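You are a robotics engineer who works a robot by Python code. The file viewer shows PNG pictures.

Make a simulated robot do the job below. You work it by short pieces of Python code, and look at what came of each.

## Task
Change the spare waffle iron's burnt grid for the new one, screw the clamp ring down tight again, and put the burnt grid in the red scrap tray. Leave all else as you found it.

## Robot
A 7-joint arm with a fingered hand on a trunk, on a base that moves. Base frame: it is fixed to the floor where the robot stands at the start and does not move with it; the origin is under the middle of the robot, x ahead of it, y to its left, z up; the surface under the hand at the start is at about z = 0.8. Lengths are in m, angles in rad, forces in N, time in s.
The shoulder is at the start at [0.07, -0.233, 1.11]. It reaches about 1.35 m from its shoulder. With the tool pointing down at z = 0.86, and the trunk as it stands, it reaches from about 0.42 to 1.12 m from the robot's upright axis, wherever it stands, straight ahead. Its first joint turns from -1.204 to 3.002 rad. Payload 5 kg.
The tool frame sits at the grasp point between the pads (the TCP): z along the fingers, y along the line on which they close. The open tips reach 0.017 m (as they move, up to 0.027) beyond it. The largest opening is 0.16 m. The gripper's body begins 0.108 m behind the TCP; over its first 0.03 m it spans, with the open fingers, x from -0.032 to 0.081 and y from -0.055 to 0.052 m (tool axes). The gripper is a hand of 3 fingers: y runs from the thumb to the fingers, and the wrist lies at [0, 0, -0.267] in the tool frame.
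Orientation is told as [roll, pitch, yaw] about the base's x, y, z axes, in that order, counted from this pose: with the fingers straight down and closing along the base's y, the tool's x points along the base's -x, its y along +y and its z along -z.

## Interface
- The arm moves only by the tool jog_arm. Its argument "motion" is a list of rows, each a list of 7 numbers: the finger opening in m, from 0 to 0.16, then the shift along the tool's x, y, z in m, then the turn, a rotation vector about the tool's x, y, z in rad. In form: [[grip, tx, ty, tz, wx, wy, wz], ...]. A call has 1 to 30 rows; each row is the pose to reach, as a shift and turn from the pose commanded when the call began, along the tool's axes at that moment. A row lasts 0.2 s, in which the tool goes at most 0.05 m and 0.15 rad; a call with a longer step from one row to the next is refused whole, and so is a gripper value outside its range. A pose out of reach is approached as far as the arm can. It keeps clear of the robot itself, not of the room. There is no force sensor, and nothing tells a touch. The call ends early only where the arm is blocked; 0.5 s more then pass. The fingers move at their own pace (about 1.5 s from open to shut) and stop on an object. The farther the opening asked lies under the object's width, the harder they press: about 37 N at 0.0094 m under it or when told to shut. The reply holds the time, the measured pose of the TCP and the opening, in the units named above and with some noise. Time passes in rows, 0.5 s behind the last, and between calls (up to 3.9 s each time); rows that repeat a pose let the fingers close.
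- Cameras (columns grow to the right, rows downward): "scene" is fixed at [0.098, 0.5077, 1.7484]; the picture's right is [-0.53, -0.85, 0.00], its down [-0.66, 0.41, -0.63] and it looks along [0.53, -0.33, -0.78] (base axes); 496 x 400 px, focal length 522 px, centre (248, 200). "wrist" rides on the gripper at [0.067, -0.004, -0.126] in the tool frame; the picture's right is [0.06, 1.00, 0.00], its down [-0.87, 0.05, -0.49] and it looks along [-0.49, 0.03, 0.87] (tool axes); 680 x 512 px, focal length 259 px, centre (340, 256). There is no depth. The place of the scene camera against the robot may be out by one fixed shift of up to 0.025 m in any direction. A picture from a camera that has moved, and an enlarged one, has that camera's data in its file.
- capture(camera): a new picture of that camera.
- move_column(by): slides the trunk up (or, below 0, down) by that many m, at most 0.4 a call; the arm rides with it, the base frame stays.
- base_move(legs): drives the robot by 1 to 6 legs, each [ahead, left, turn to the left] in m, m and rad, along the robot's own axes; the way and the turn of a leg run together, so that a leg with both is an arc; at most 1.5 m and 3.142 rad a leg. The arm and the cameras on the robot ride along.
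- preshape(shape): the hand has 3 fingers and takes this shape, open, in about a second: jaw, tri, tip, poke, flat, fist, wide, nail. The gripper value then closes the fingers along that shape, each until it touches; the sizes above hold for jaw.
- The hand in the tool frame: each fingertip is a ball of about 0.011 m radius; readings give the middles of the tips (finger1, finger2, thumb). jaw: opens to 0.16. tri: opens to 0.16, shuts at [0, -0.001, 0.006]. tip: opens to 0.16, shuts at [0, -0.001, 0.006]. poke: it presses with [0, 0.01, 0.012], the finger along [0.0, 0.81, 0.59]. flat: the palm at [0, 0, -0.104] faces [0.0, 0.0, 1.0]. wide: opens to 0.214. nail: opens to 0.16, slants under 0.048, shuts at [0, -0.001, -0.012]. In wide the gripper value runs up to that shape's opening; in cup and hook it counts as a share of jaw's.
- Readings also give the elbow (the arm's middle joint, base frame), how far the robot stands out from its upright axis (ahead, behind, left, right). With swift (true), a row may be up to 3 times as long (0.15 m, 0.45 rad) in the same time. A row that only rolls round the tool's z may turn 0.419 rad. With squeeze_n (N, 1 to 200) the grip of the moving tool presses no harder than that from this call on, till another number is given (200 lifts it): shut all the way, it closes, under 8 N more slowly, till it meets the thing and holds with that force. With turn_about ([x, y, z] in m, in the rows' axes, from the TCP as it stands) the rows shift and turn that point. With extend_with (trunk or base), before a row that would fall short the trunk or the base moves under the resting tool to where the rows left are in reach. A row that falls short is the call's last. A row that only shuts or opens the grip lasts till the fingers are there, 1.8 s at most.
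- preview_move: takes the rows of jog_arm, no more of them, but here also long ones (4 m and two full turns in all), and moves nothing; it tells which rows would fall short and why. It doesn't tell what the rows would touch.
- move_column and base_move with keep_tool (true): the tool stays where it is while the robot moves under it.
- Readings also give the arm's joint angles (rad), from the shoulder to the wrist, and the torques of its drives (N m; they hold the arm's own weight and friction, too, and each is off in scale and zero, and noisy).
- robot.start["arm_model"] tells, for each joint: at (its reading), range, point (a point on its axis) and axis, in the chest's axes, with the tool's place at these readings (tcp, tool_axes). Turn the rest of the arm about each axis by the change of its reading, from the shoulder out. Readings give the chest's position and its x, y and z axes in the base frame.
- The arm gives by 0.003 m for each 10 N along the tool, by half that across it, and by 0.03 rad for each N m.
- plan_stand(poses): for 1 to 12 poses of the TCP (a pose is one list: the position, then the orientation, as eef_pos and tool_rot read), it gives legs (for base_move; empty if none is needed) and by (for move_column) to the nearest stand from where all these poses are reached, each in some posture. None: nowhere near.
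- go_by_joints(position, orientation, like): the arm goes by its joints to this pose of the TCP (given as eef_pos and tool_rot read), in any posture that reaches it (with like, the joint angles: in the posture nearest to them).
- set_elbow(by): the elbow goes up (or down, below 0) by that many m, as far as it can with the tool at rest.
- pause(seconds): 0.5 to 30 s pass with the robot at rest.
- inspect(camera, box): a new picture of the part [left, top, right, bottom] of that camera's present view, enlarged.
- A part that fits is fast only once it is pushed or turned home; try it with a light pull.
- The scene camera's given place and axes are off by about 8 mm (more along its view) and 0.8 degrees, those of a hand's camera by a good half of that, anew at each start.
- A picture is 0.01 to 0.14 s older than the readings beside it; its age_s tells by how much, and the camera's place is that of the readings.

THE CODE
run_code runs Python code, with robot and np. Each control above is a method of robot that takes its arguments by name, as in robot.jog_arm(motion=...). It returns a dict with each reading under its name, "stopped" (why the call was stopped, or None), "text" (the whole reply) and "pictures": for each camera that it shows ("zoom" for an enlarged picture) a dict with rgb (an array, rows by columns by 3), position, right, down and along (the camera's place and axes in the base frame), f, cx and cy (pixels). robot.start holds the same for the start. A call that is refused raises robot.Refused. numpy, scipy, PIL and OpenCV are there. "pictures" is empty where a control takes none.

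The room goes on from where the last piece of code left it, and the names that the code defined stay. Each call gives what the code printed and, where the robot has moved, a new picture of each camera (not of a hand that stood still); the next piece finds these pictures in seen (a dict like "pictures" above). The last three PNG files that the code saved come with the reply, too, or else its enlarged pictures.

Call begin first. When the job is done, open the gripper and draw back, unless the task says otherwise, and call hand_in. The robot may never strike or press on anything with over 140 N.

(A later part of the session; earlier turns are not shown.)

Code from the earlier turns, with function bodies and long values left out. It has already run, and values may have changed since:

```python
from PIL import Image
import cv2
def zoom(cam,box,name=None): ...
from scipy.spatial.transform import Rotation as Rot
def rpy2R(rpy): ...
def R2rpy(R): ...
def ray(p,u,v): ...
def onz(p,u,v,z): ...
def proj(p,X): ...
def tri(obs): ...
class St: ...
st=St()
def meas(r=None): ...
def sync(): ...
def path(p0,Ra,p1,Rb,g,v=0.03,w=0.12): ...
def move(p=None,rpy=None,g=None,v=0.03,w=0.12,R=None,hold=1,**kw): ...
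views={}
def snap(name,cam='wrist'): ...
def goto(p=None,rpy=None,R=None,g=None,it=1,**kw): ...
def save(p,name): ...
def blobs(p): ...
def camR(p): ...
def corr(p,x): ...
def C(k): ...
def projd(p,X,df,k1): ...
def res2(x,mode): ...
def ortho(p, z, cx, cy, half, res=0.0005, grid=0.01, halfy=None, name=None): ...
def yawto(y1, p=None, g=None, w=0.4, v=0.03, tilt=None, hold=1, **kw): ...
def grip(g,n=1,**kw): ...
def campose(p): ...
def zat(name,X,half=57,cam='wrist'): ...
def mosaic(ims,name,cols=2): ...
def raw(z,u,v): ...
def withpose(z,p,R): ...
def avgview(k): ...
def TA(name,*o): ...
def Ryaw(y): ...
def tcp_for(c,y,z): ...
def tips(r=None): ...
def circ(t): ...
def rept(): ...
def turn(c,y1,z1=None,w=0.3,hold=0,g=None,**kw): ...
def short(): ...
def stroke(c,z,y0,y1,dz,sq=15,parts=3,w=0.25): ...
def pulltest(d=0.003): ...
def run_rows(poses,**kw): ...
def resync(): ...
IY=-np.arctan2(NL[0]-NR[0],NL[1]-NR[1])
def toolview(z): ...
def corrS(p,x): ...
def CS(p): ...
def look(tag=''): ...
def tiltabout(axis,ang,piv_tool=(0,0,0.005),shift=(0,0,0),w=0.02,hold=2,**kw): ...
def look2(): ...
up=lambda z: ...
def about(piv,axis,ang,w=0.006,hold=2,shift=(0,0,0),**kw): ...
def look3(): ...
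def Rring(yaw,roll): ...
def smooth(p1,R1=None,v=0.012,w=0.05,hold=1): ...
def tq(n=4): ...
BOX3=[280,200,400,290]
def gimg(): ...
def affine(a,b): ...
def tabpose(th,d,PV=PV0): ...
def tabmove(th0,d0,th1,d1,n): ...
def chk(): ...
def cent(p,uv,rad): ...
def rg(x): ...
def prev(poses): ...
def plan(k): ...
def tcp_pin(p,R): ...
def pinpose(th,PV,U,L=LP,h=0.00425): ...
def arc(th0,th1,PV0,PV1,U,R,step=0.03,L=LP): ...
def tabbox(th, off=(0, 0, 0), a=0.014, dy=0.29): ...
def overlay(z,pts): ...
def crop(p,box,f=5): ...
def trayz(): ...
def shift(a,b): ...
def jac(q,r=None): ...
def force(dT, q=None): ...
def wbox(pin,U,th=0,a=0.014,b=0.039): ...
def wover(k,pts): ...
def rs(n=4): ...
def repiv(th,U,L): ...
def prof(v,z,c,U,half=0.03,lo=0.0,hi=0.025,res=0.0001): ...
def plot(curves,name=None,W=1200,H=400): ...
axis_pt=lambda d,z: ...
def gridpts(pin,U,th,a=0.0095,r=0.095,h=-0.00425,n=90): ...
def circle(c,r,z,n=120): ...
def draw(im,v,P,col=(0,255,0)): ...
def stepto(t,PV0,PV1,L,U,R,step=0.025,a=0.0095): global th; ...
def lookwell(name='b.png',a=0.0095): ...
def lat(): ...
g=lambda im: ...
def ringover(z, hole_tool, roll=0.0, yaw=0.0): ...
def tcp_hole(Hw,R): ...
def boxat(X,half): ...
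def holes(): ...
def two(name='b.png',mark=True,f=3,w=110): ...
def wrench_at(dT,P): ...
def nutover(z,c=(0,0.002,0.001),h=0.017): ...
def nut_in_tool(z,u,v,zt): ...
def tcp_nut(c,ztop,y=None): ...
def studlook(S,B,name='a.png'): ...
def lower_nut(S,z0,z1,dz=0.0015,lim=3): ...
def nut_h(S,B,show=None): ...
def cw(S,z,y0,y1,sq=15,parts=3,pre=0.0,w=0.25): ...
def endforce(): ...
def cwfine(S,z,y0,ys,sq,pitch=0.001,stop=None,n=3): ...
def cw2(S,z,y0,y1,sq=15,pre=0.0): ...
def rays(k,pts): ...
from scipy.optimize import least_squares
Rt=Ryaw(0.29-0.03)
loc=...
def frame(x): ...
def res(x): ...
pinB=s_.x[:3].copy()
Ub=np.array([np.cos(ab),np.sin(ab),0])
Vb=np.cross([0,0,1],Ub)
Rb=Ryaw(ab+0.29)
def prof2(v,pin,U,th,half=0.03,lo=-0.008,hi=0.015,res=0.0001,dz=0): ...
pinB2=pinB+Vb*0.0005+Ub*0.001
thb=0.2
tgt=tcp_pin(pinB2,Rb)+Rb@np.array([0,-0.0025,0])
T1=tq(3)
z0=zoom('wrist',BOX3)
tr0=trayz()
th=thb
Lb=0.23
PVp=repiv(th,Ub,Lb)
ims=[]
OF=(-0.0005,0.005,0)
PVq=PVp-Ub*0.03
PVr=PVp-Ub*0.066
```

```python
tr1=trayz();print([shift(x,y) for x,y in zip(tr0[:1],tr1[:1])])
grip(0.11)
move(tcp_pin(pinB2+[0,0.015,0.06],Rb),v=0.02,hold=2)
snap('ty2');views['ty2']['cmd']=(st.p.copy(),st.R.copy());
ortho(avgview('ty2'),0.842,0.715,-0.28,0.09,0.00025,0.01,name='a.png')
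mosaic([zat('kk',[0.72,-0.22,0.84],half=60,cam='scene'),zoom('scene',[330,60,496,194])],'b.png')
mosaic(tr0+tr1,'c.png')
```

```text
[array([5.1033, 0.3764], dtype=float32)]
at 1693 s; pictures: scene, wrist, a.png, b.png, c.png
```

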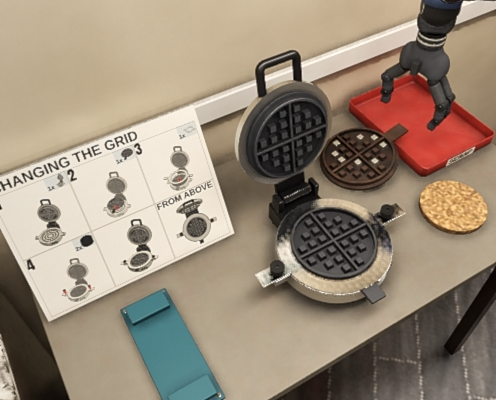

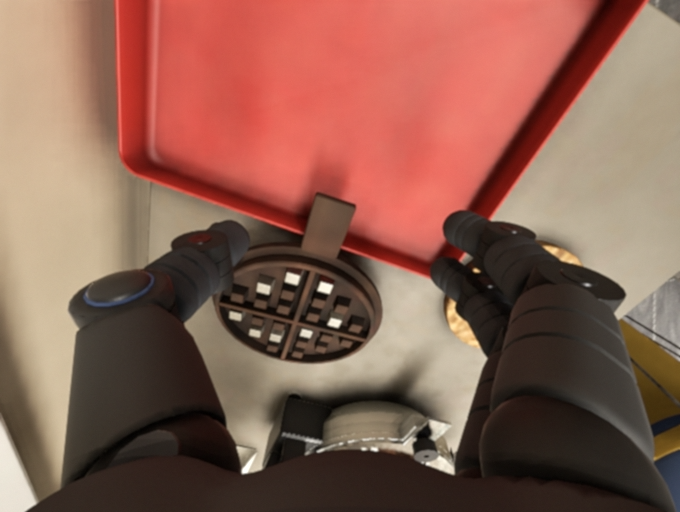

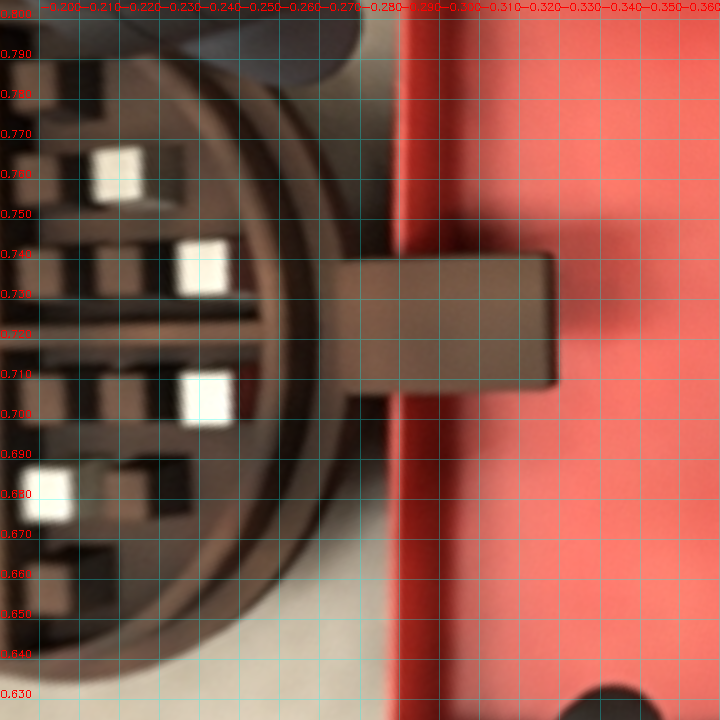

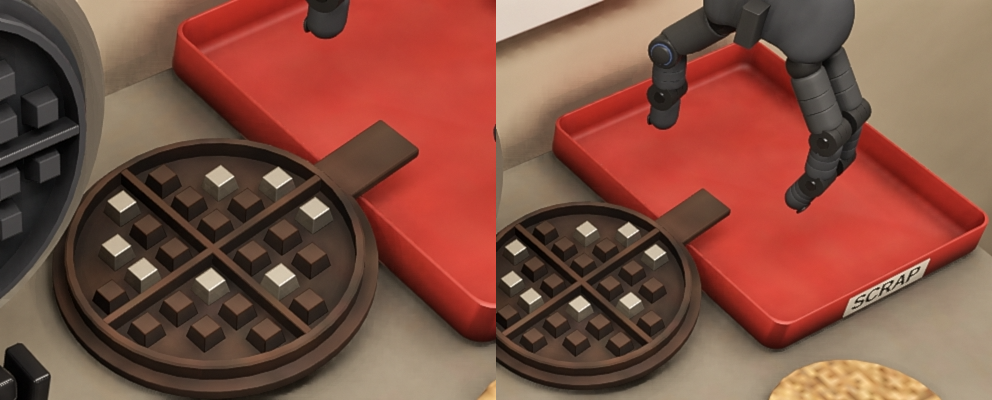

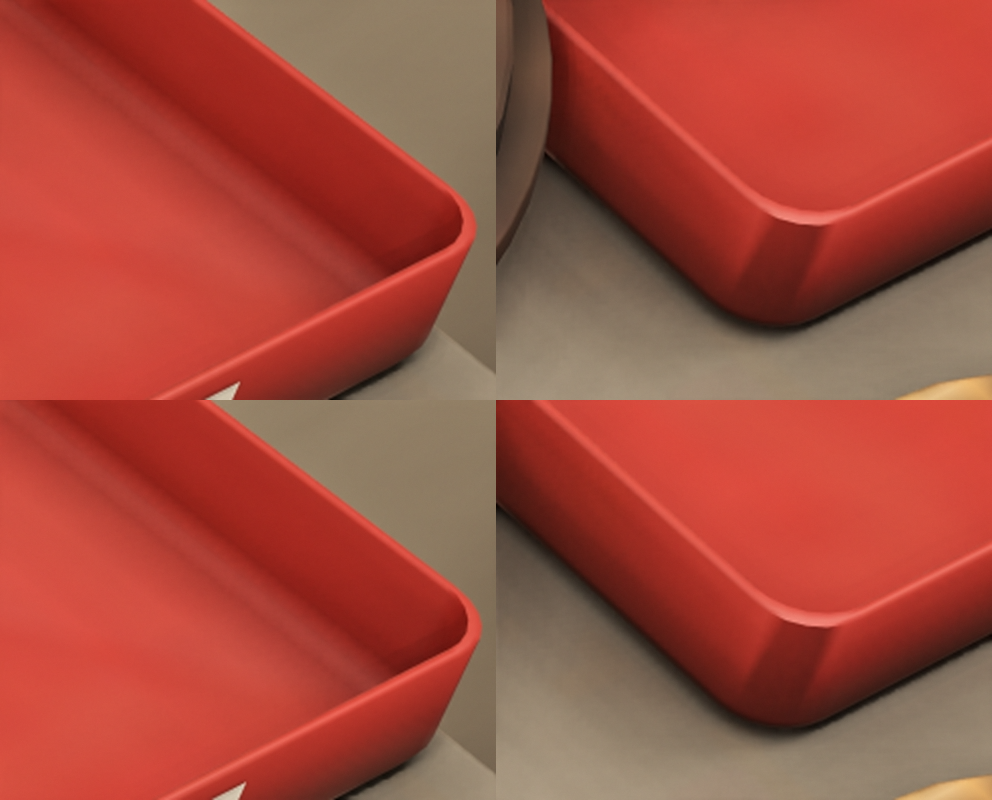

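```python
def touch(P,yaw,zguess):
    R=Ryaw(yaw);off=R@np.array([0,-0.0415+-0.004,0])
    p=np.array([P[0],P[1],0])-off
    move([p[0],p[1],zguess+0.0185+0.02],R=R,g=0.06,v=0.02,hold=1)
    move([p[0],p[1],zguess+0.0185+0.0045],v=0.005,hold=2);T0=tq(3);D=[];rows=[]
    for i in range(20):
        move(st.p-[0,0,0.0006],v=0.001,hold=2);F=force(tq(2)-T0)
        d=[st.last['eef_pos'][2]-st.p[2],campose(robot.capture(camera='wrist')['pictures']['wrist'])[0][2]-st.p[2]]
        rows.append((st.p[2],F[2]))
        if F[2]<1.2: D+=d
        if F[2]>3.0: break
    print(np.round(rows,4).tolist());print('offset',np.mean(D),np.std(D),len(D),'thumb',tips()[2])
    move(st.p+[0,0,0.03],v=0.01)
    return rows,np.mean(D)
move(st.p+[0,0,0.06],v=0.02)
yawto(1.0,p=[0.55,-0.22,0.99],v=0.03,g=0.06);yawto(IY,p=[0.392,0.096,0.95],v=0.03)
ref=touch([0.392,0.051],IY,0.8705)
move(st.p+[0,0,0.05],v=0.02)
yawto(0.8,p=[0.55,-0.22,0.99],v=0.03);ab=np.radians(91.7);yawto(ab,p=[0.68,-0.307,0.95],v=0.03)
Ub=np.array([np.cos(ab),np.sin(ab),0]);Vb=np.cross([0,0,1],Ub)
bt=touch([0.724,-0.3065],ab,0.846)
```

```text
[[0.8929, -0.0644], [0.8923, 0.0966], [0.8917, -0.0787], [0.8911, -0.5859], [0.8905, -0.4709], [0.8899, -0.4513], [0.8893, 0.032], [0.8887, -0.5112], [0.8881, 0.0548], [0.8875, 2.0437], [0.8869, 2.3135], [0.8863, 4.6377]]
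offset -0.00022124056640094377 0.0008008370186496746 18 thumb [ 0.0002 -0.0419  0.0049]
[[0.8684, 0.2337], [0.8678, -0.4599], [0.8672, -0.1483], [0.8666, 0.5051], [0.866, 0.2442], [0.8654, 2.0535], [0.8648, 2.4436], [0.8642, 4.4797]]
offset 0.0005145272234311604 0.0006158309924406698 10 thumb [ 0.0002 -0.0423  0.006 ]
at 1751 s; pictures: scene, wrist
```

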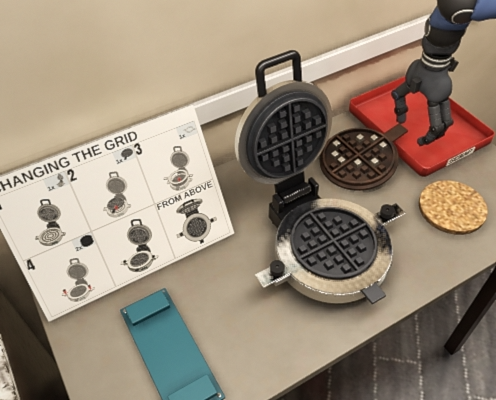

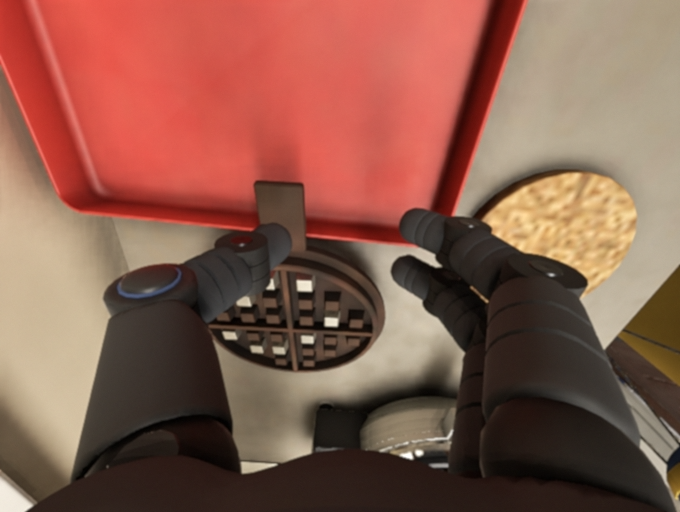

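```python
MID2=np.array([-0.0075,0.0033,0.0051]);thb=0.172;THR=0.87
def Rlev(az): 
    Uh=np.array([np.cos(az),np.sin(az),0]);return Rot.from_rotvec(Uh*0.057).as_matrix()@Ryaw(az+0.305)
def Rco(t,az=None):
    az=ab if az is None else az;V=np.array([-np.sin(az),np.cos(az),0])
    return Rot.from_rotvec(V*min(t-THR,0)).as_matrix()@Rlev(az)
Nb=Ub*np.sin(thb)+np.array([0,0,np.cos(thb)])
pinT=np.array([0.7241,-0.3077,0.8444]);pinG=pinT-Nb*0.001
Rs_=Rco(thb);tg=pinG-Rs_@MID2
PVp=pinpose(0,np.zeros(3),Ub,0)*0+pinT+Ub*(0.2295*np.cos(thb)-0.00425*np.sin(thb))-np.array([0,0,0.2295*np.sin(thb)+0.00425*np.cos(thb)]);print(PVp)
ps=[(tg+[0,-0.02,0.07],Rs_),(tg,Rs_)]+[(pinpose(t,PVp-Ub*d,Ub,0.2295)-Rco(t)@MID2,Rco(t)) for t,d in ((0.3,0),(0.3,0.045),(0.6,0.09),(0.87,0.09),(1.57,0.09))]
print(prev(ps))
move(st.p+[0,0,0.03],v=0.02)
move(tg+[0,-0.02,0.07],R=Rs_,g=0.05,v=0.015,w=0.08,hold=2);print(st.last['joint angles'])
move(tg+[0,-0.004,0.022],v=0.01,hold=2);print(np.array(st.last['eef_pos'])-st.p)
zat('l0',pinT+Ub*0.005,half=57)
Image.fromarray((255*(wover('l0',wbox(pinT,Ub,thb,a=0.0125,b=0.0405))/255.)**0.7).astype(np.uint8)).save('a.png')
```

```text
[ 0.7174 -0.0824  0.8009]
every row is in reach
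fingertips at the last pose, as now bent (base frame): [[0.693, -0.201, 1.031], [0.683, -0.173, 1.032], [0.765, -0.16, 1.028]]
[2.021, 0.871, -2.129, 1.421, -1.004, 0.93, -1.182]
[-0.0003 -0.0001  0.0006]
at 1757 s; pictures: scene, wrist, a.png
```

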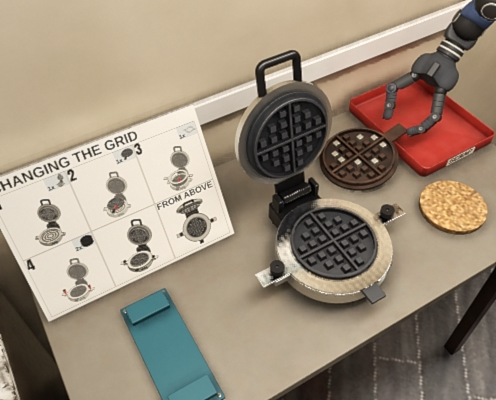

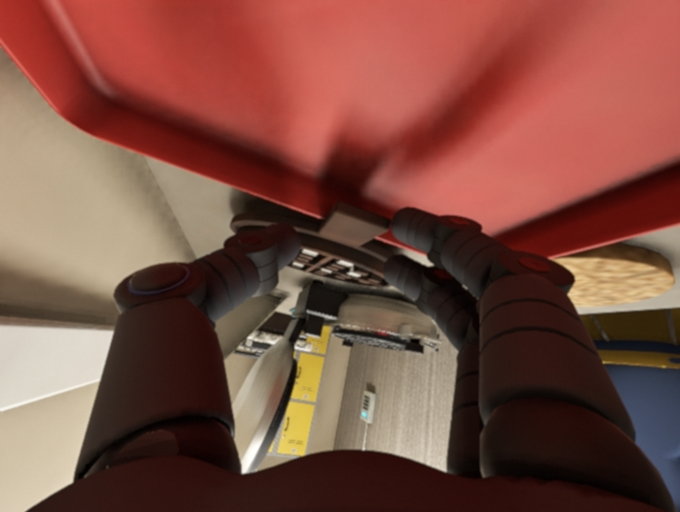

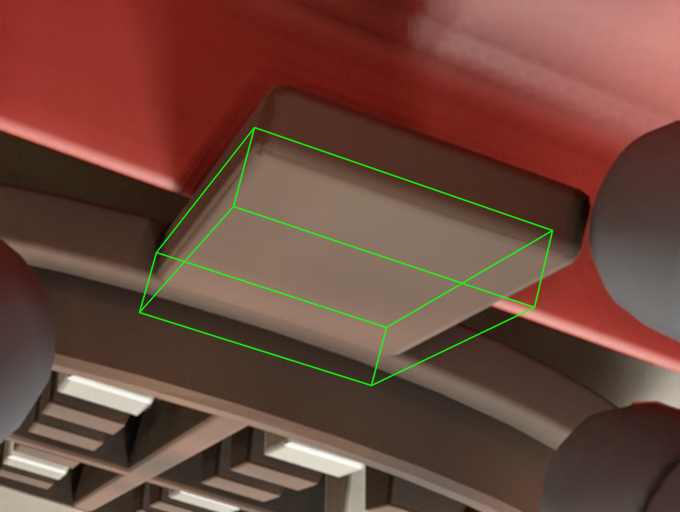

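```python
def boxover(z,v,pts,f=1,gam=0.7):
    im=(255*(z['rgb']/255.)**gam).astype(np.uint8)
    if f>1: im=cv2.resize(im,None,fx=f,fy=f,interpolation=cv2.INTER_CUBIC)
    uv=proj(v,pts)*f-0.5
    for i in range(8):
        for j in range(i):
            if bin(i^j).count('1')==1: cv2.line(im,tuple(np.round(uv[i]*8).astype(int)),tuple(np.round(uv[j]*8).astype(int)),(0,255,0),1,cv2.LINE_AA,3)
    return im
v=views['l0'];print(campose(v)[0],R2rpy(campose(v)[1]),v['eef'][0],R2rpy(v['eef'][1]),v['cmd'][0],R2rpy(v['cmd'][1]))
move(st.p+[0,-0.02,0.03],v=0.01,hold=2)
zs=zat('ls',pinT,half=41,cam='scene');B_=wbox(pinT,Ub,thb,a=0.0125,b=0.0405)
Image.fromarray(boxover(zs,CS(zs),B_,2)).save('b.png')
zat('l1',pinT+Ub*0.005,half=57)
mosaic([boxover(views['l1'],avgview('l1'),B_),boxover(views['ty2'],avgview('ty2'),B_,4)[600:1112,1000:1680]],'a.png')
```

```text
[ 0.7295 -0.3205  0.8675] [-0.1936 -0.6783  1.9931] [ 0.7297 -0.3196  0.8657] [-0.195 -0.679  1.994] [ 0.73   -0.3195  0.8651] [-0.1954 -0.6766  1.9951]
at 1759 s; pictures: scene, wrist, b.png, a.png
```

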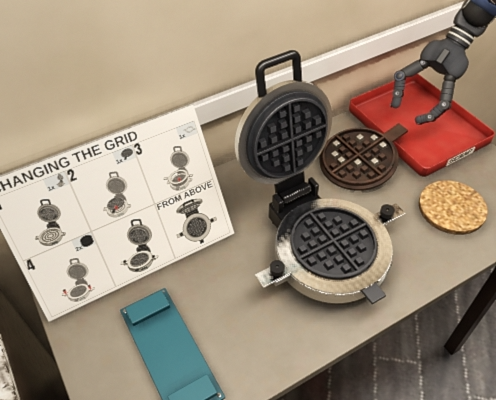

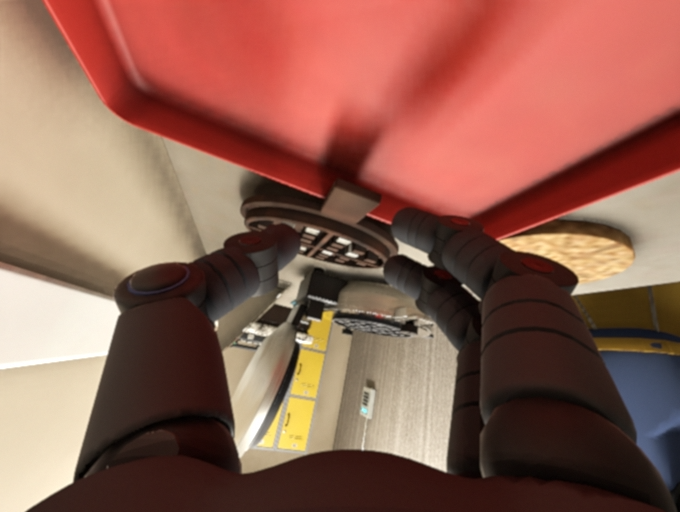

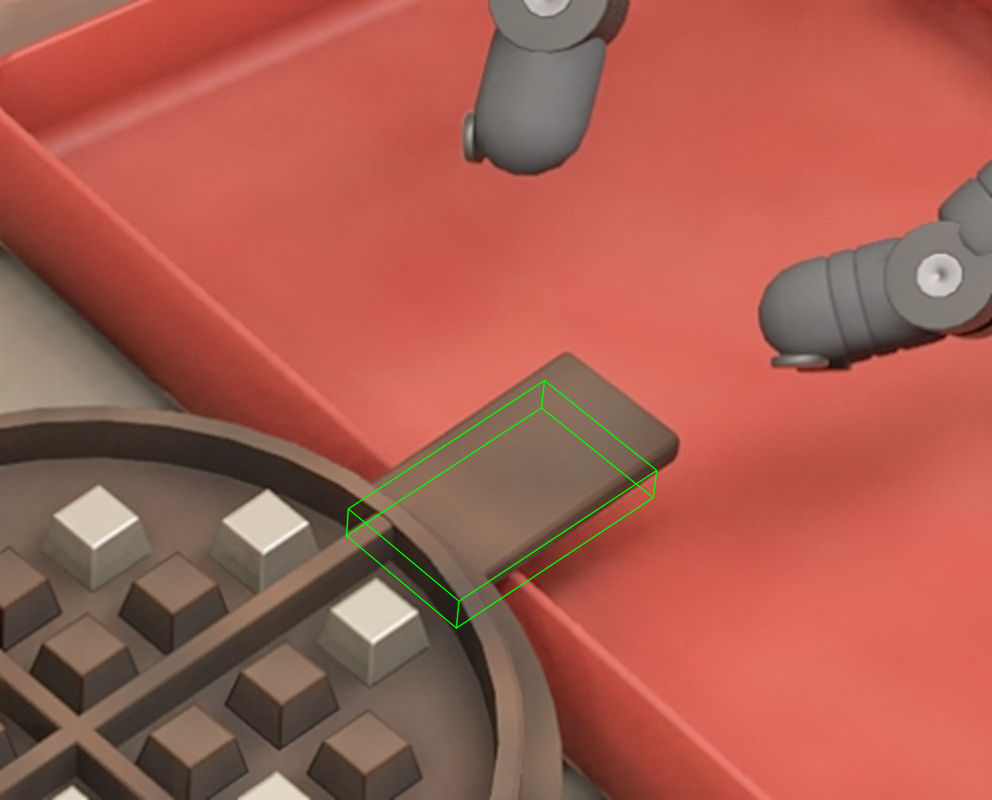

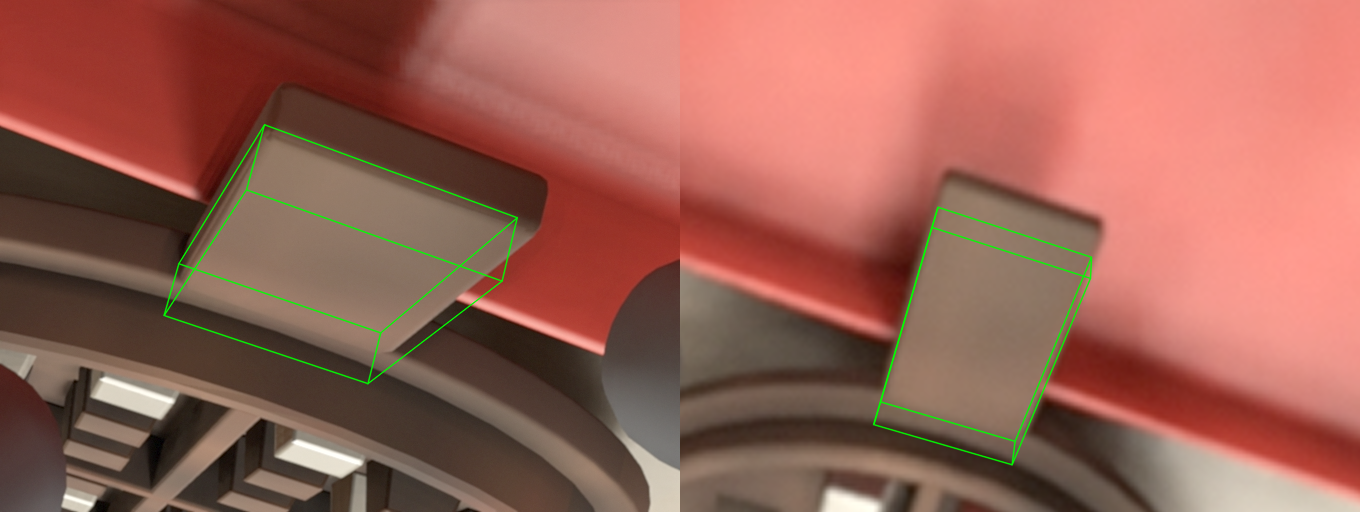

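```python
loc['etl']=(-0.0125,-0.0165,0.00375)
obs2=[(avgview('l0'),{'ebl':(277,82),'ebr':(592,190),'etr':(576,262),'etl':(255,152),'rl':(160,279),'rr':(392,355)},10),
(avgview('l1'),{'ebl':(284,82),'ebr':(550,176),'etr':(538,236),'etl':(265,137),'rl':(180,285),'rr':(387,353)},8),
(avgview('ty2'),{'ebl':(316.5,191.75),'ebr':(356,204.25),'rl':(301.25,248),'rr':(336.25,257.5)},1.2),
(CS(views['ls']),{'etl':(284,175),'etr':(340.5,218.5)},4)]
def res(x,wt=1):
    r=[]
    for v,o,s in obs2:
        for n,uv in o.items(): r+=list((proj(v,x[:3]+frame(x)@np.array(loc[n]))-np.array(uv))/s)
    N=frame(x)[:,2]
    return np.r_[r,x[5]*30,wt*((np.array([0.724,-0.3065,0.8487])-x[:3])@N-0.00425)/0.0005,((x[:3]+frame(x)@np.array([0.2295,0,-0.00425]))[2]-0.801)/0.002]
for wt in (0,1):
    s_=least_squares(res,np.r_[pinT,ab,thb,0],args=(wt,));print(s_.x,np.degrees(s_.x[3]),np.round(s_.fun,1), 'touch resid',res(s_.x)[-2]*0.5)
pinT=s_.x[:3].copy();ab=s_.x[3];thb=s_.x[4];Ub=np.array([np.cos(ab),np.sin(ab),0]);Vb=np.cross([0,0,1],Ub)
B_=wbox(pinT,Ub,thb,a=0.0125,b=0.0405)
mosaic([boxover(views[k],avgview(k),B_) for k in ('l0','l1')],'a.png');Image.fromarray(boxover(zs,CS(zs),B_,2)).save('b.png')
```

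```text
[ 0.725  -0.3171  0.8444  1.6132  0.1754  0.0036] 92.42735720508001 [-0.2 -0.4 -0.2 -0.1 -0.3  0.3 -0.2  0.4  0.   0.7  0.   0.5 -0.3 -0.5 -0.4  0.  -0.7  0.3 -0.1  0.6  0.4  0.4 -0.2  0.4  0.3 -0.8  0.1 -0.8  0.4
 -0.3 -0.6 -0.1  0.8  1.7  0.9  1.9  0.1  0.  -0.4] touch resid 1.8538659824062116
[ 0.7251 -0.3177  0.8452  1.6137  0.1754  0.0048] 92.45944588332573 [-0.4 -0.  -0.2  0.3 -0.3  0.7 -0.3  0.8 -0.1  1.1 -0.   0.9 -0.4 -0.2 -0.4  0.4 -0.7  0.7 -0.3  0.9  0.2  0.7 -0.2  0.8  0.2 -1.2  0.2 -1.1  0.3
 -0.4 -0.6 -0.3  1.1  1.1  1.2  1.3  0.1  2.3 -0. ] touch resid 1.1411599979054814
at 1759 s; pictures: a.png, b.png
```

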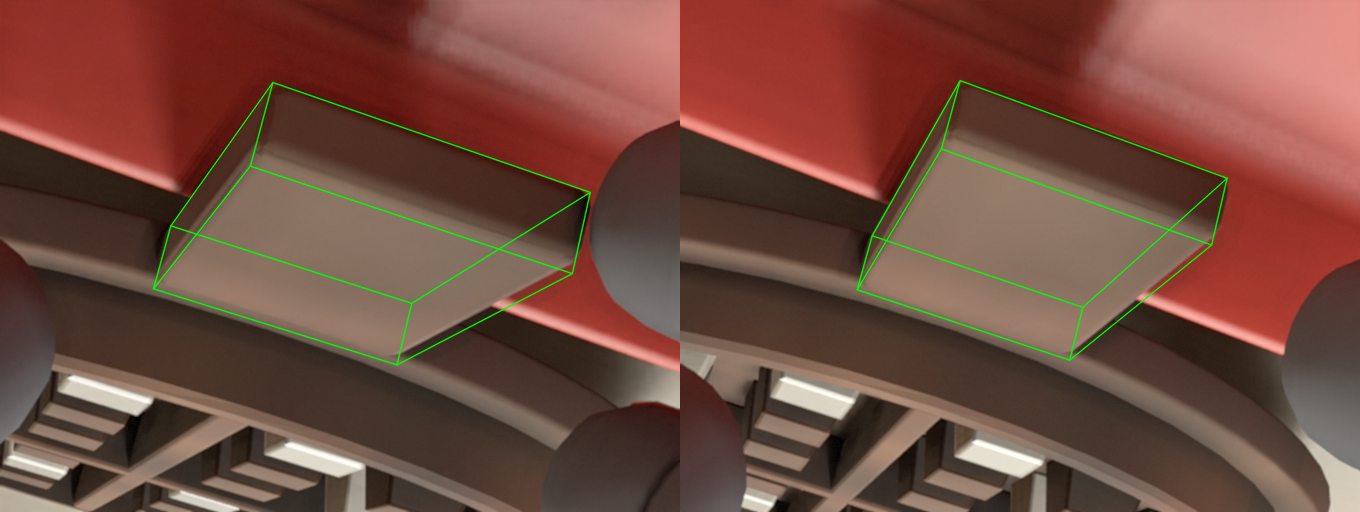

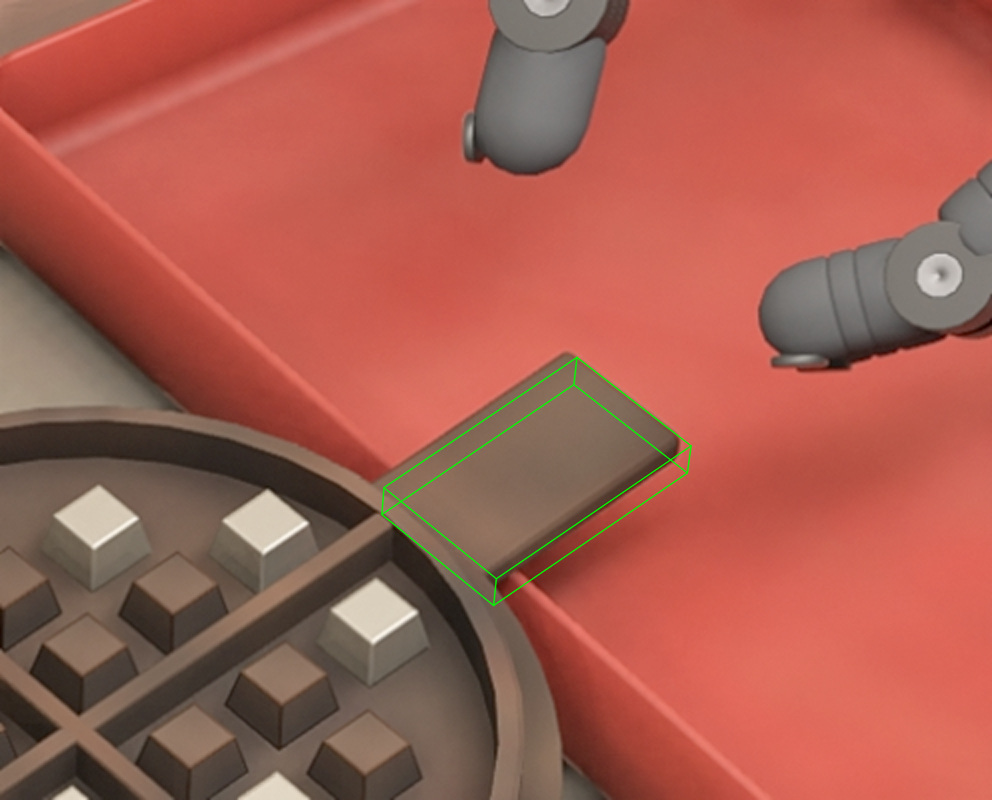

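```python
pinT[2]=0.8449
Nb=Ub*np.sin(thb)+np.array([0,0,np.cos(thb)]);pinG=pinT-Nb*0.001
Rs_=Rco(thb);tg=pinG-Rs_@MID2
move(tg+[0,-0.004,0.022],R=Rs_,g=0.05,v=0.01,hold=1);move(tg+[0,0,0.005],v=0.005,hold=1);Ta=tq(2)
move(tg,g=0.045,v=0.002,hold=2);T1=tq(3);print(force(T1-Ta),np.array(st.last['eef_pos'])-st.p)
def tb2(threl,n=0.001,a=0.0125):
    # wanted tab box in the tool frame, its mid-plane n above the fingertips' line
    R=Rlev(0.0);U0=np.array([1.,0,0]);N=U0*np.sin(threl)+np.array([0,0,np.cos(threl)])
    return (wbox(N*n,U0,threl,a=a,b=0.053-a))@R+MID2
def tover(z,threl,n=0.001,a=0.0125):
    v=toolview(z);im=boxover(z,v,tb2(threl,n,a),gam=0.55)
    for P in tips():
        uv=proj(v,P);cv2.drawMarker(im,(int(uv[0]),int(uv[1])),(255,255,0),cv2.MARKER_CROSS,14,1)
    return im
z0=zoom('wrist',BOX3);Image.fromarray(tover(z0,THR)).save('a.png')
zs=zat('ls',pinT,half=41,cam='scene');Image.fromarray(cv2.resize((255*(zs['rgb']/255.)**0.7).astype(np.uint8),None,fx=2,fy=2,interpolation=cv2.INTER_CUBIC)).save('b.png')
```

```text
[-0.0234 -0.1735  0.2303] [0.0008 0.001  0.001 ]
at 1765 s; pictures: scene, wrist, a.png, b.png
```

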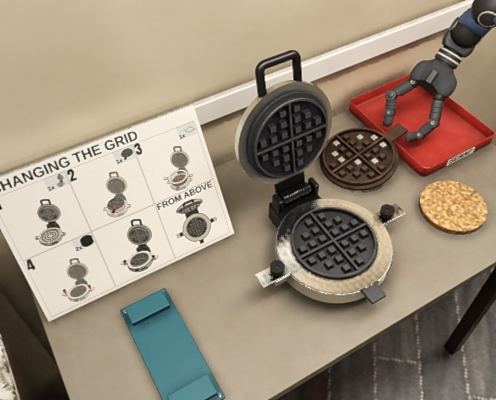

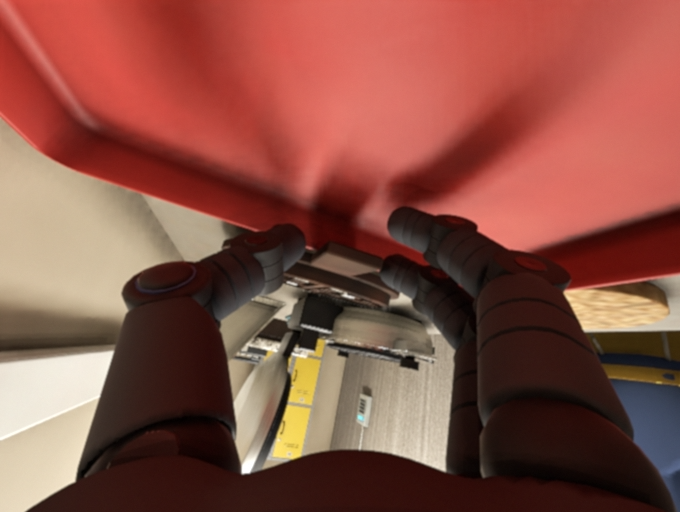

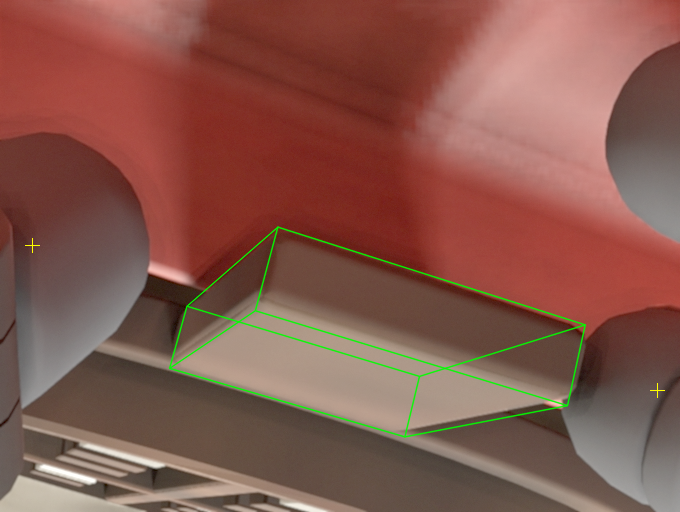

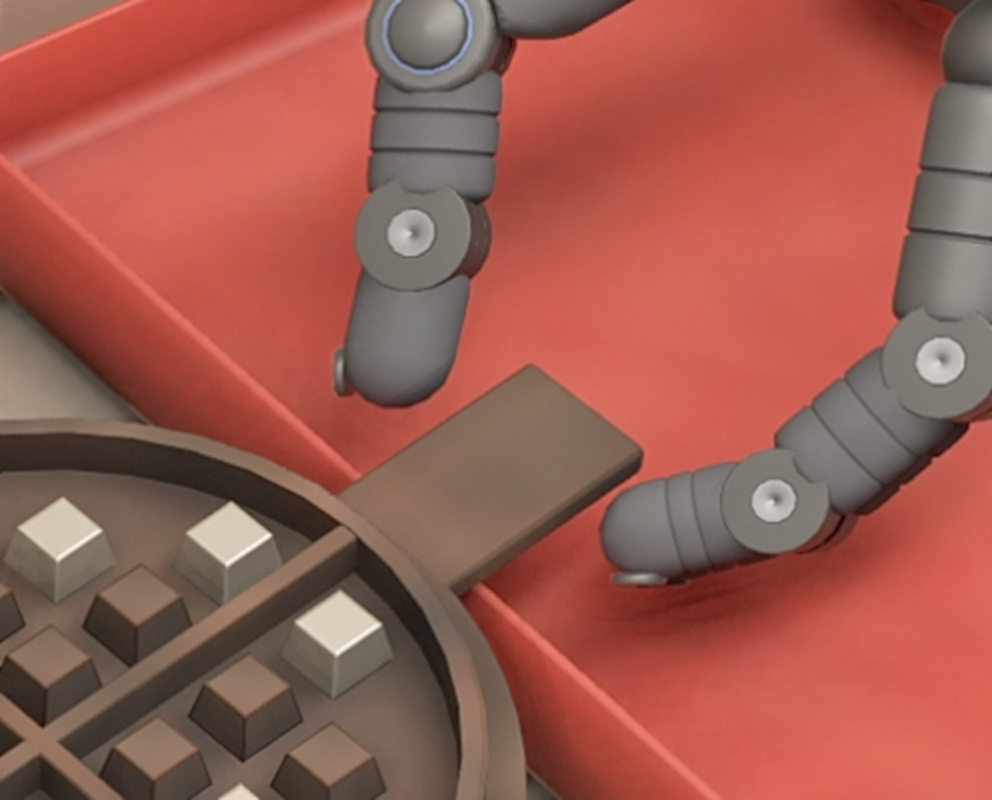

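```python
grip(0.0,2,squeeze_n=10);grip(0.0,3,squeeze_n=22);print(tips().ravel(),force(tq(3)-T1))
ims=[tover(zoom('wrist',BOX3),THR)]
Lb=0.2295;th=thb
def piv2(t,L=Lb):
    pin=st.p+st.R@MID2
    return pin+Ub*(L*np.cos(t)-0.00425*np.sin(t))-np.array([0,0,L*np.sin(t)+0.00425*np.cos(t)])
PVc=piv2(th);print(PVc)
def coarc(t1,PV1=None,step=0.015,a=0.0125):
    global th,PVc
    PV1=PVc if PV1 is None else PV1
    n=int(np.ceil(max(abs(t1-th)/step,np.linalg.norm(PV1-PVc)/0.004,1)));ps=[]
    for k in range(1,n+1):
        t=th+(t1-th)*k/n;R=Rco(t);ps.append((st.g,pinpose(t,PVc+(PV1-PVc)*k/n,Ub,Lb)-R@MID2,R))
    run_rows(ps+[ps[-1]]);th=t1;PVc=PV1
    ims.append(tover(zoom('wrist',BOX3),max(th,THR),a=a));print('%.2f'%th,tips().ravel(),st.last['opening'],st.last['joint torques'])
    if st.last['opening']<0.008: raise RuntimeError('lost')
coarc(0.21,step=0.008);coarc(0.30);coarc(0.30,PVc-Ub*0.03)
mosaic(ims,'a.png')
```

```text
[ 0.0145 -0.002   0.0006 -0.0146  0.0293  0.0062 -0.0005 -0.0189  0.004 ] [-0.63    2.2072 -0.6833]
[ 0.7155 -0.0929  0.7997]
0.21 [ 0.0145 -0.002   0.0006 -0.0146  0.0293  0.0062 -0.0005 -0.0189  0.004 ] 0.018 [53.18, -11.95, 19.67, -4.76, 1.5, 1.06, -0.68]
0.30 [ 0.0145 -0.002   0.0006 -0.0146  0.0293  0.0062 -0.0005 -0.0189  0.004 ] 0.0178 [54.14, -13.82, 19.38, -4.76, 1.57, 1.14, -0.68]
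0.30 [ 0.0145 -0.002   0.0006 -0.0146  0.0293  0.0062 -0.0005 -0.0189  0.004 ] 0.0167 [55.2, -12.7, 18.6, -4.84, 1.19, 0.8, -0.54]
at 1773 s; pictures: scene, wrist, a.png
```

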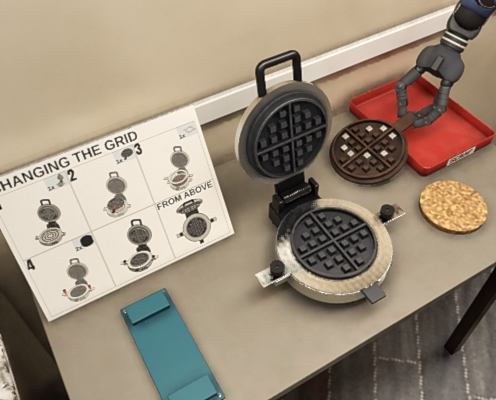

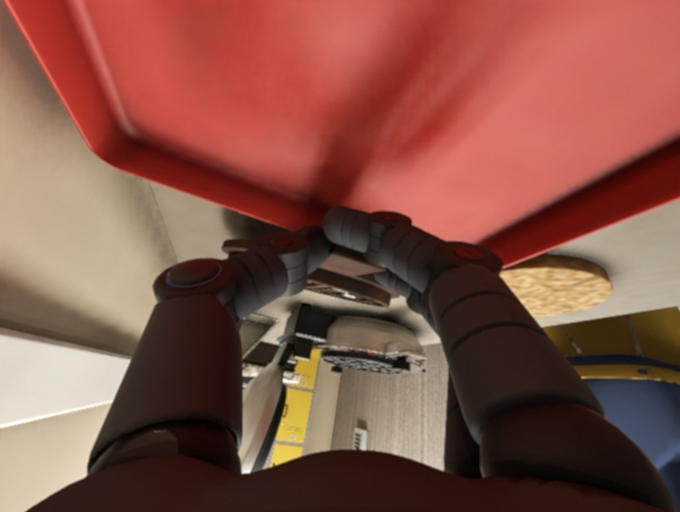

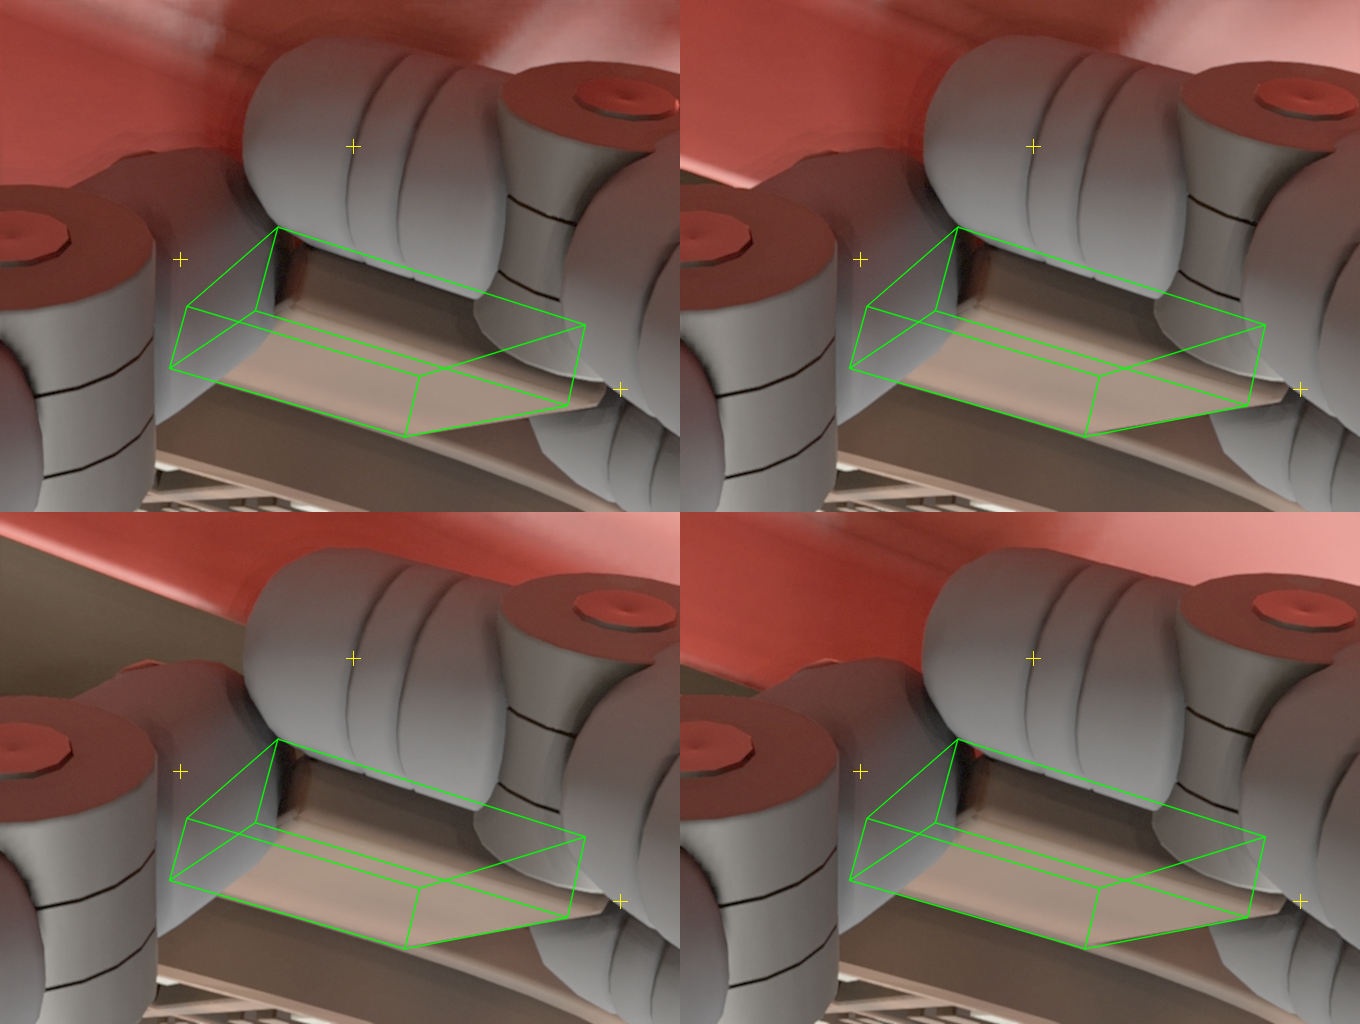

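```python
ims=[]
coarc(0.5);coarc(0.5,PVc-Ub*0.05);print(PVc);coarc(0.7);coarc(0.87)
mosaic(ims,'a.png');print(st.last['joint angles'])
```

```text
0.50 [ 0.0145 -0.002   0.0006 -0.0146  0.0293  0.0062 -0.0005 -0.0189  0.004 ] 0.016 [54.2, -14.24, 18.8, -6.0, 1.12, 0.74, -0.64]
0.50 [ 0.0154 -0.0032  0.0021 -0.0146  0.0293  0.0062 -0.0002 -0.0188  0.0049] 0.0146 [55.22, -15.1, 18.41, -6.69, 0.79, 0.51, -0.52]
[ 0.7189 -0.1728  0.7997]
0.70 [ 0.0154 -0.0032  0.0021 -0.0146  0.0293  0.0062 -0.0002 -0.0188  0.0049] 0.0146 [53.92, -13.9, 17.4, -7.19, 0.55, 0.31, -0.57]
0.87 [ 0.0154 -0.0032  0.0021 -0.0146  0.0293  0.0062 -0.0002 -0.0188  0.0049] 0.0145 [55.59, -11.53, 14.84, -8.86, -0.02, -0.04, -0.55]
[2.265, 0.529, -2.33, 1.461, -1.337, 0.651, -1.157]
at 1785 s; pictures: scene, wrist, a.png
```

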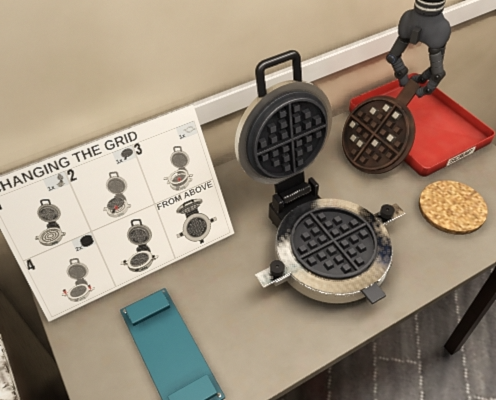

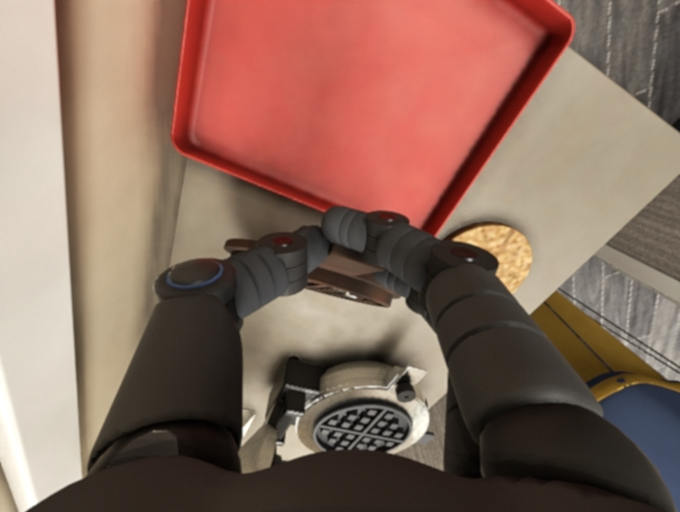

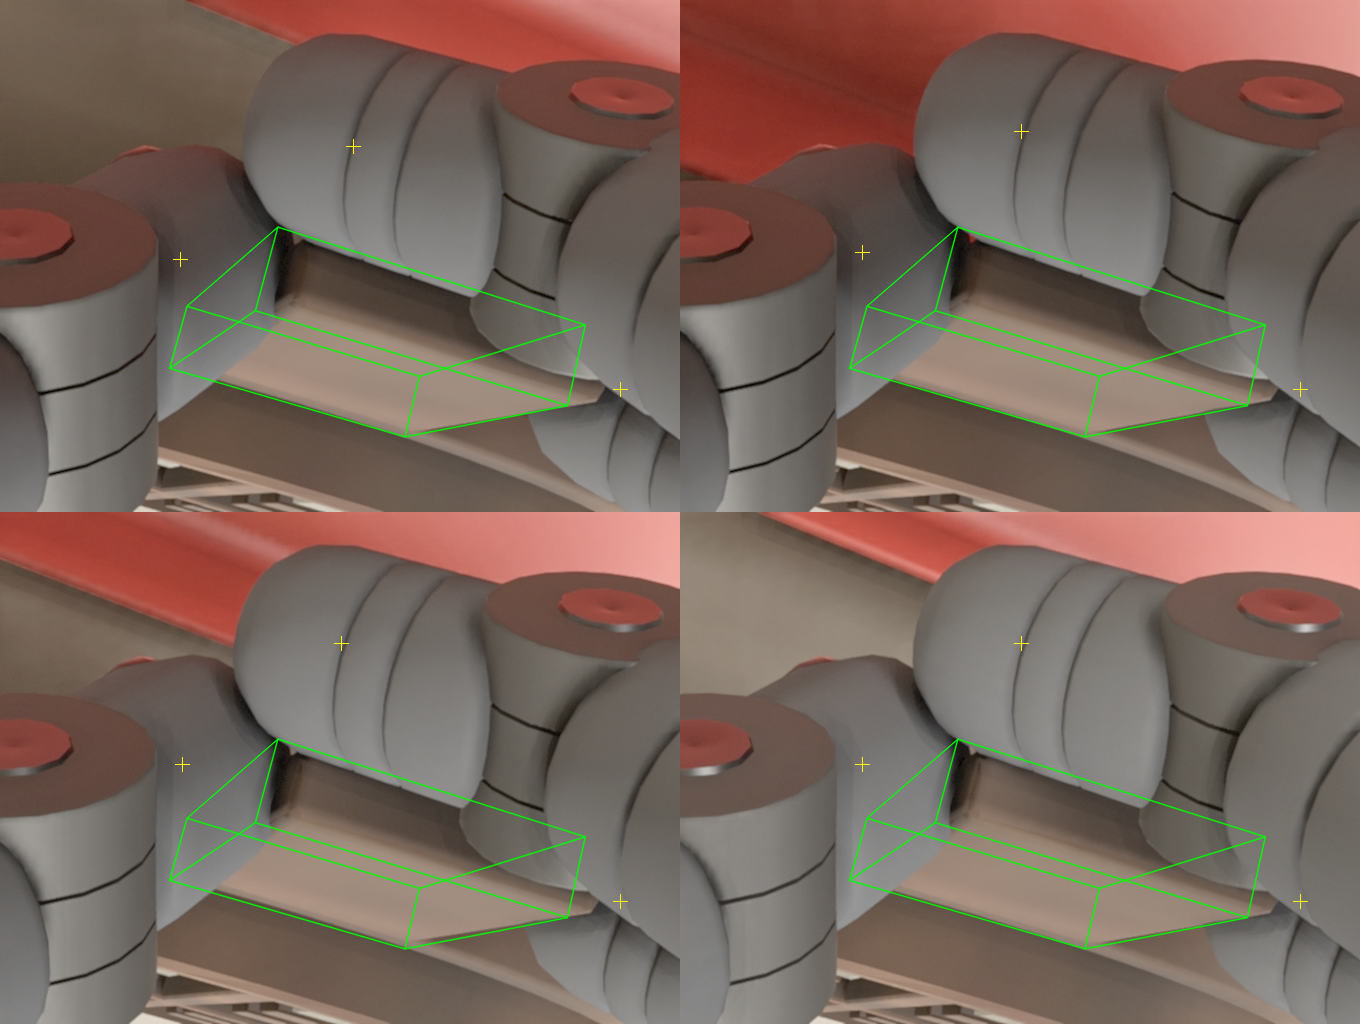

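```python
ims=[]
grip(0.0,2,squeeze_n=27)
coarc(1.08,step=0.02);coarc(1.3,step=0.02);coarc(1.53,step=0.02);Tu=tq(2)
grip(0.0,3,squeeze_n=200);ims.append(tover(zoom('wrist',BOX3),th))
for dz in (0.003,0.004):
    move(st.p+[0,0,dz],v=0.0015,hold=2);print(force(tq(2)-Tu),tips().ravel());ims.append(tover(zoom('wrist',BOX3),th))
mosaic(ims,'a.png');print(st.p,st.last['joint angles'])
```

```text
1.08 [ 0.0142 -0.0075 -0.0005 -0.0146  0.0293  0.0062 -0.0002 -0.0188  0.0049] 0.0151 [54.14, -9.59, 14.41, -9.46, 0.22, 0.23, -0.63]
1.30 [ 0.0142 -0.0075 -0.0005 -0.0146  0.0293  0.0062 -0.0002 -0.0188  0.0049] 0.0151 [54.87, -6.95, 14.1, -9.58, 0.21, 0.04, -0.54]
1.53 [ 0.0142 -0.0075 -0.0005 -0.0146  0.0293  0.0062 -0.0002 -0.0188  0.0049] 0.0151 [53.65, -4.14, 13.14, -9.75, 0.19, 0.02, -0.57]
[-0.1705  0.2455 -7.5378] [ 0.015  -0.0086 -0.0015 -0.0146  0.0293  0.0062  0.0004 -0.0186  0.0051]
[ 0.0087  0.1799 -7.3704] [ 0.015  -0.0086 -0.0015 -0.0146  0.0293  0.0062  0.0004 -0.0186  0.0051]
[ 0.7251 -0.1838  1.0409] [2.306, 0.36, -2.272, 1.456, -1.323, 0.752, -0.993]
at 1800 s; pictures: scene, wrist, a.png
```

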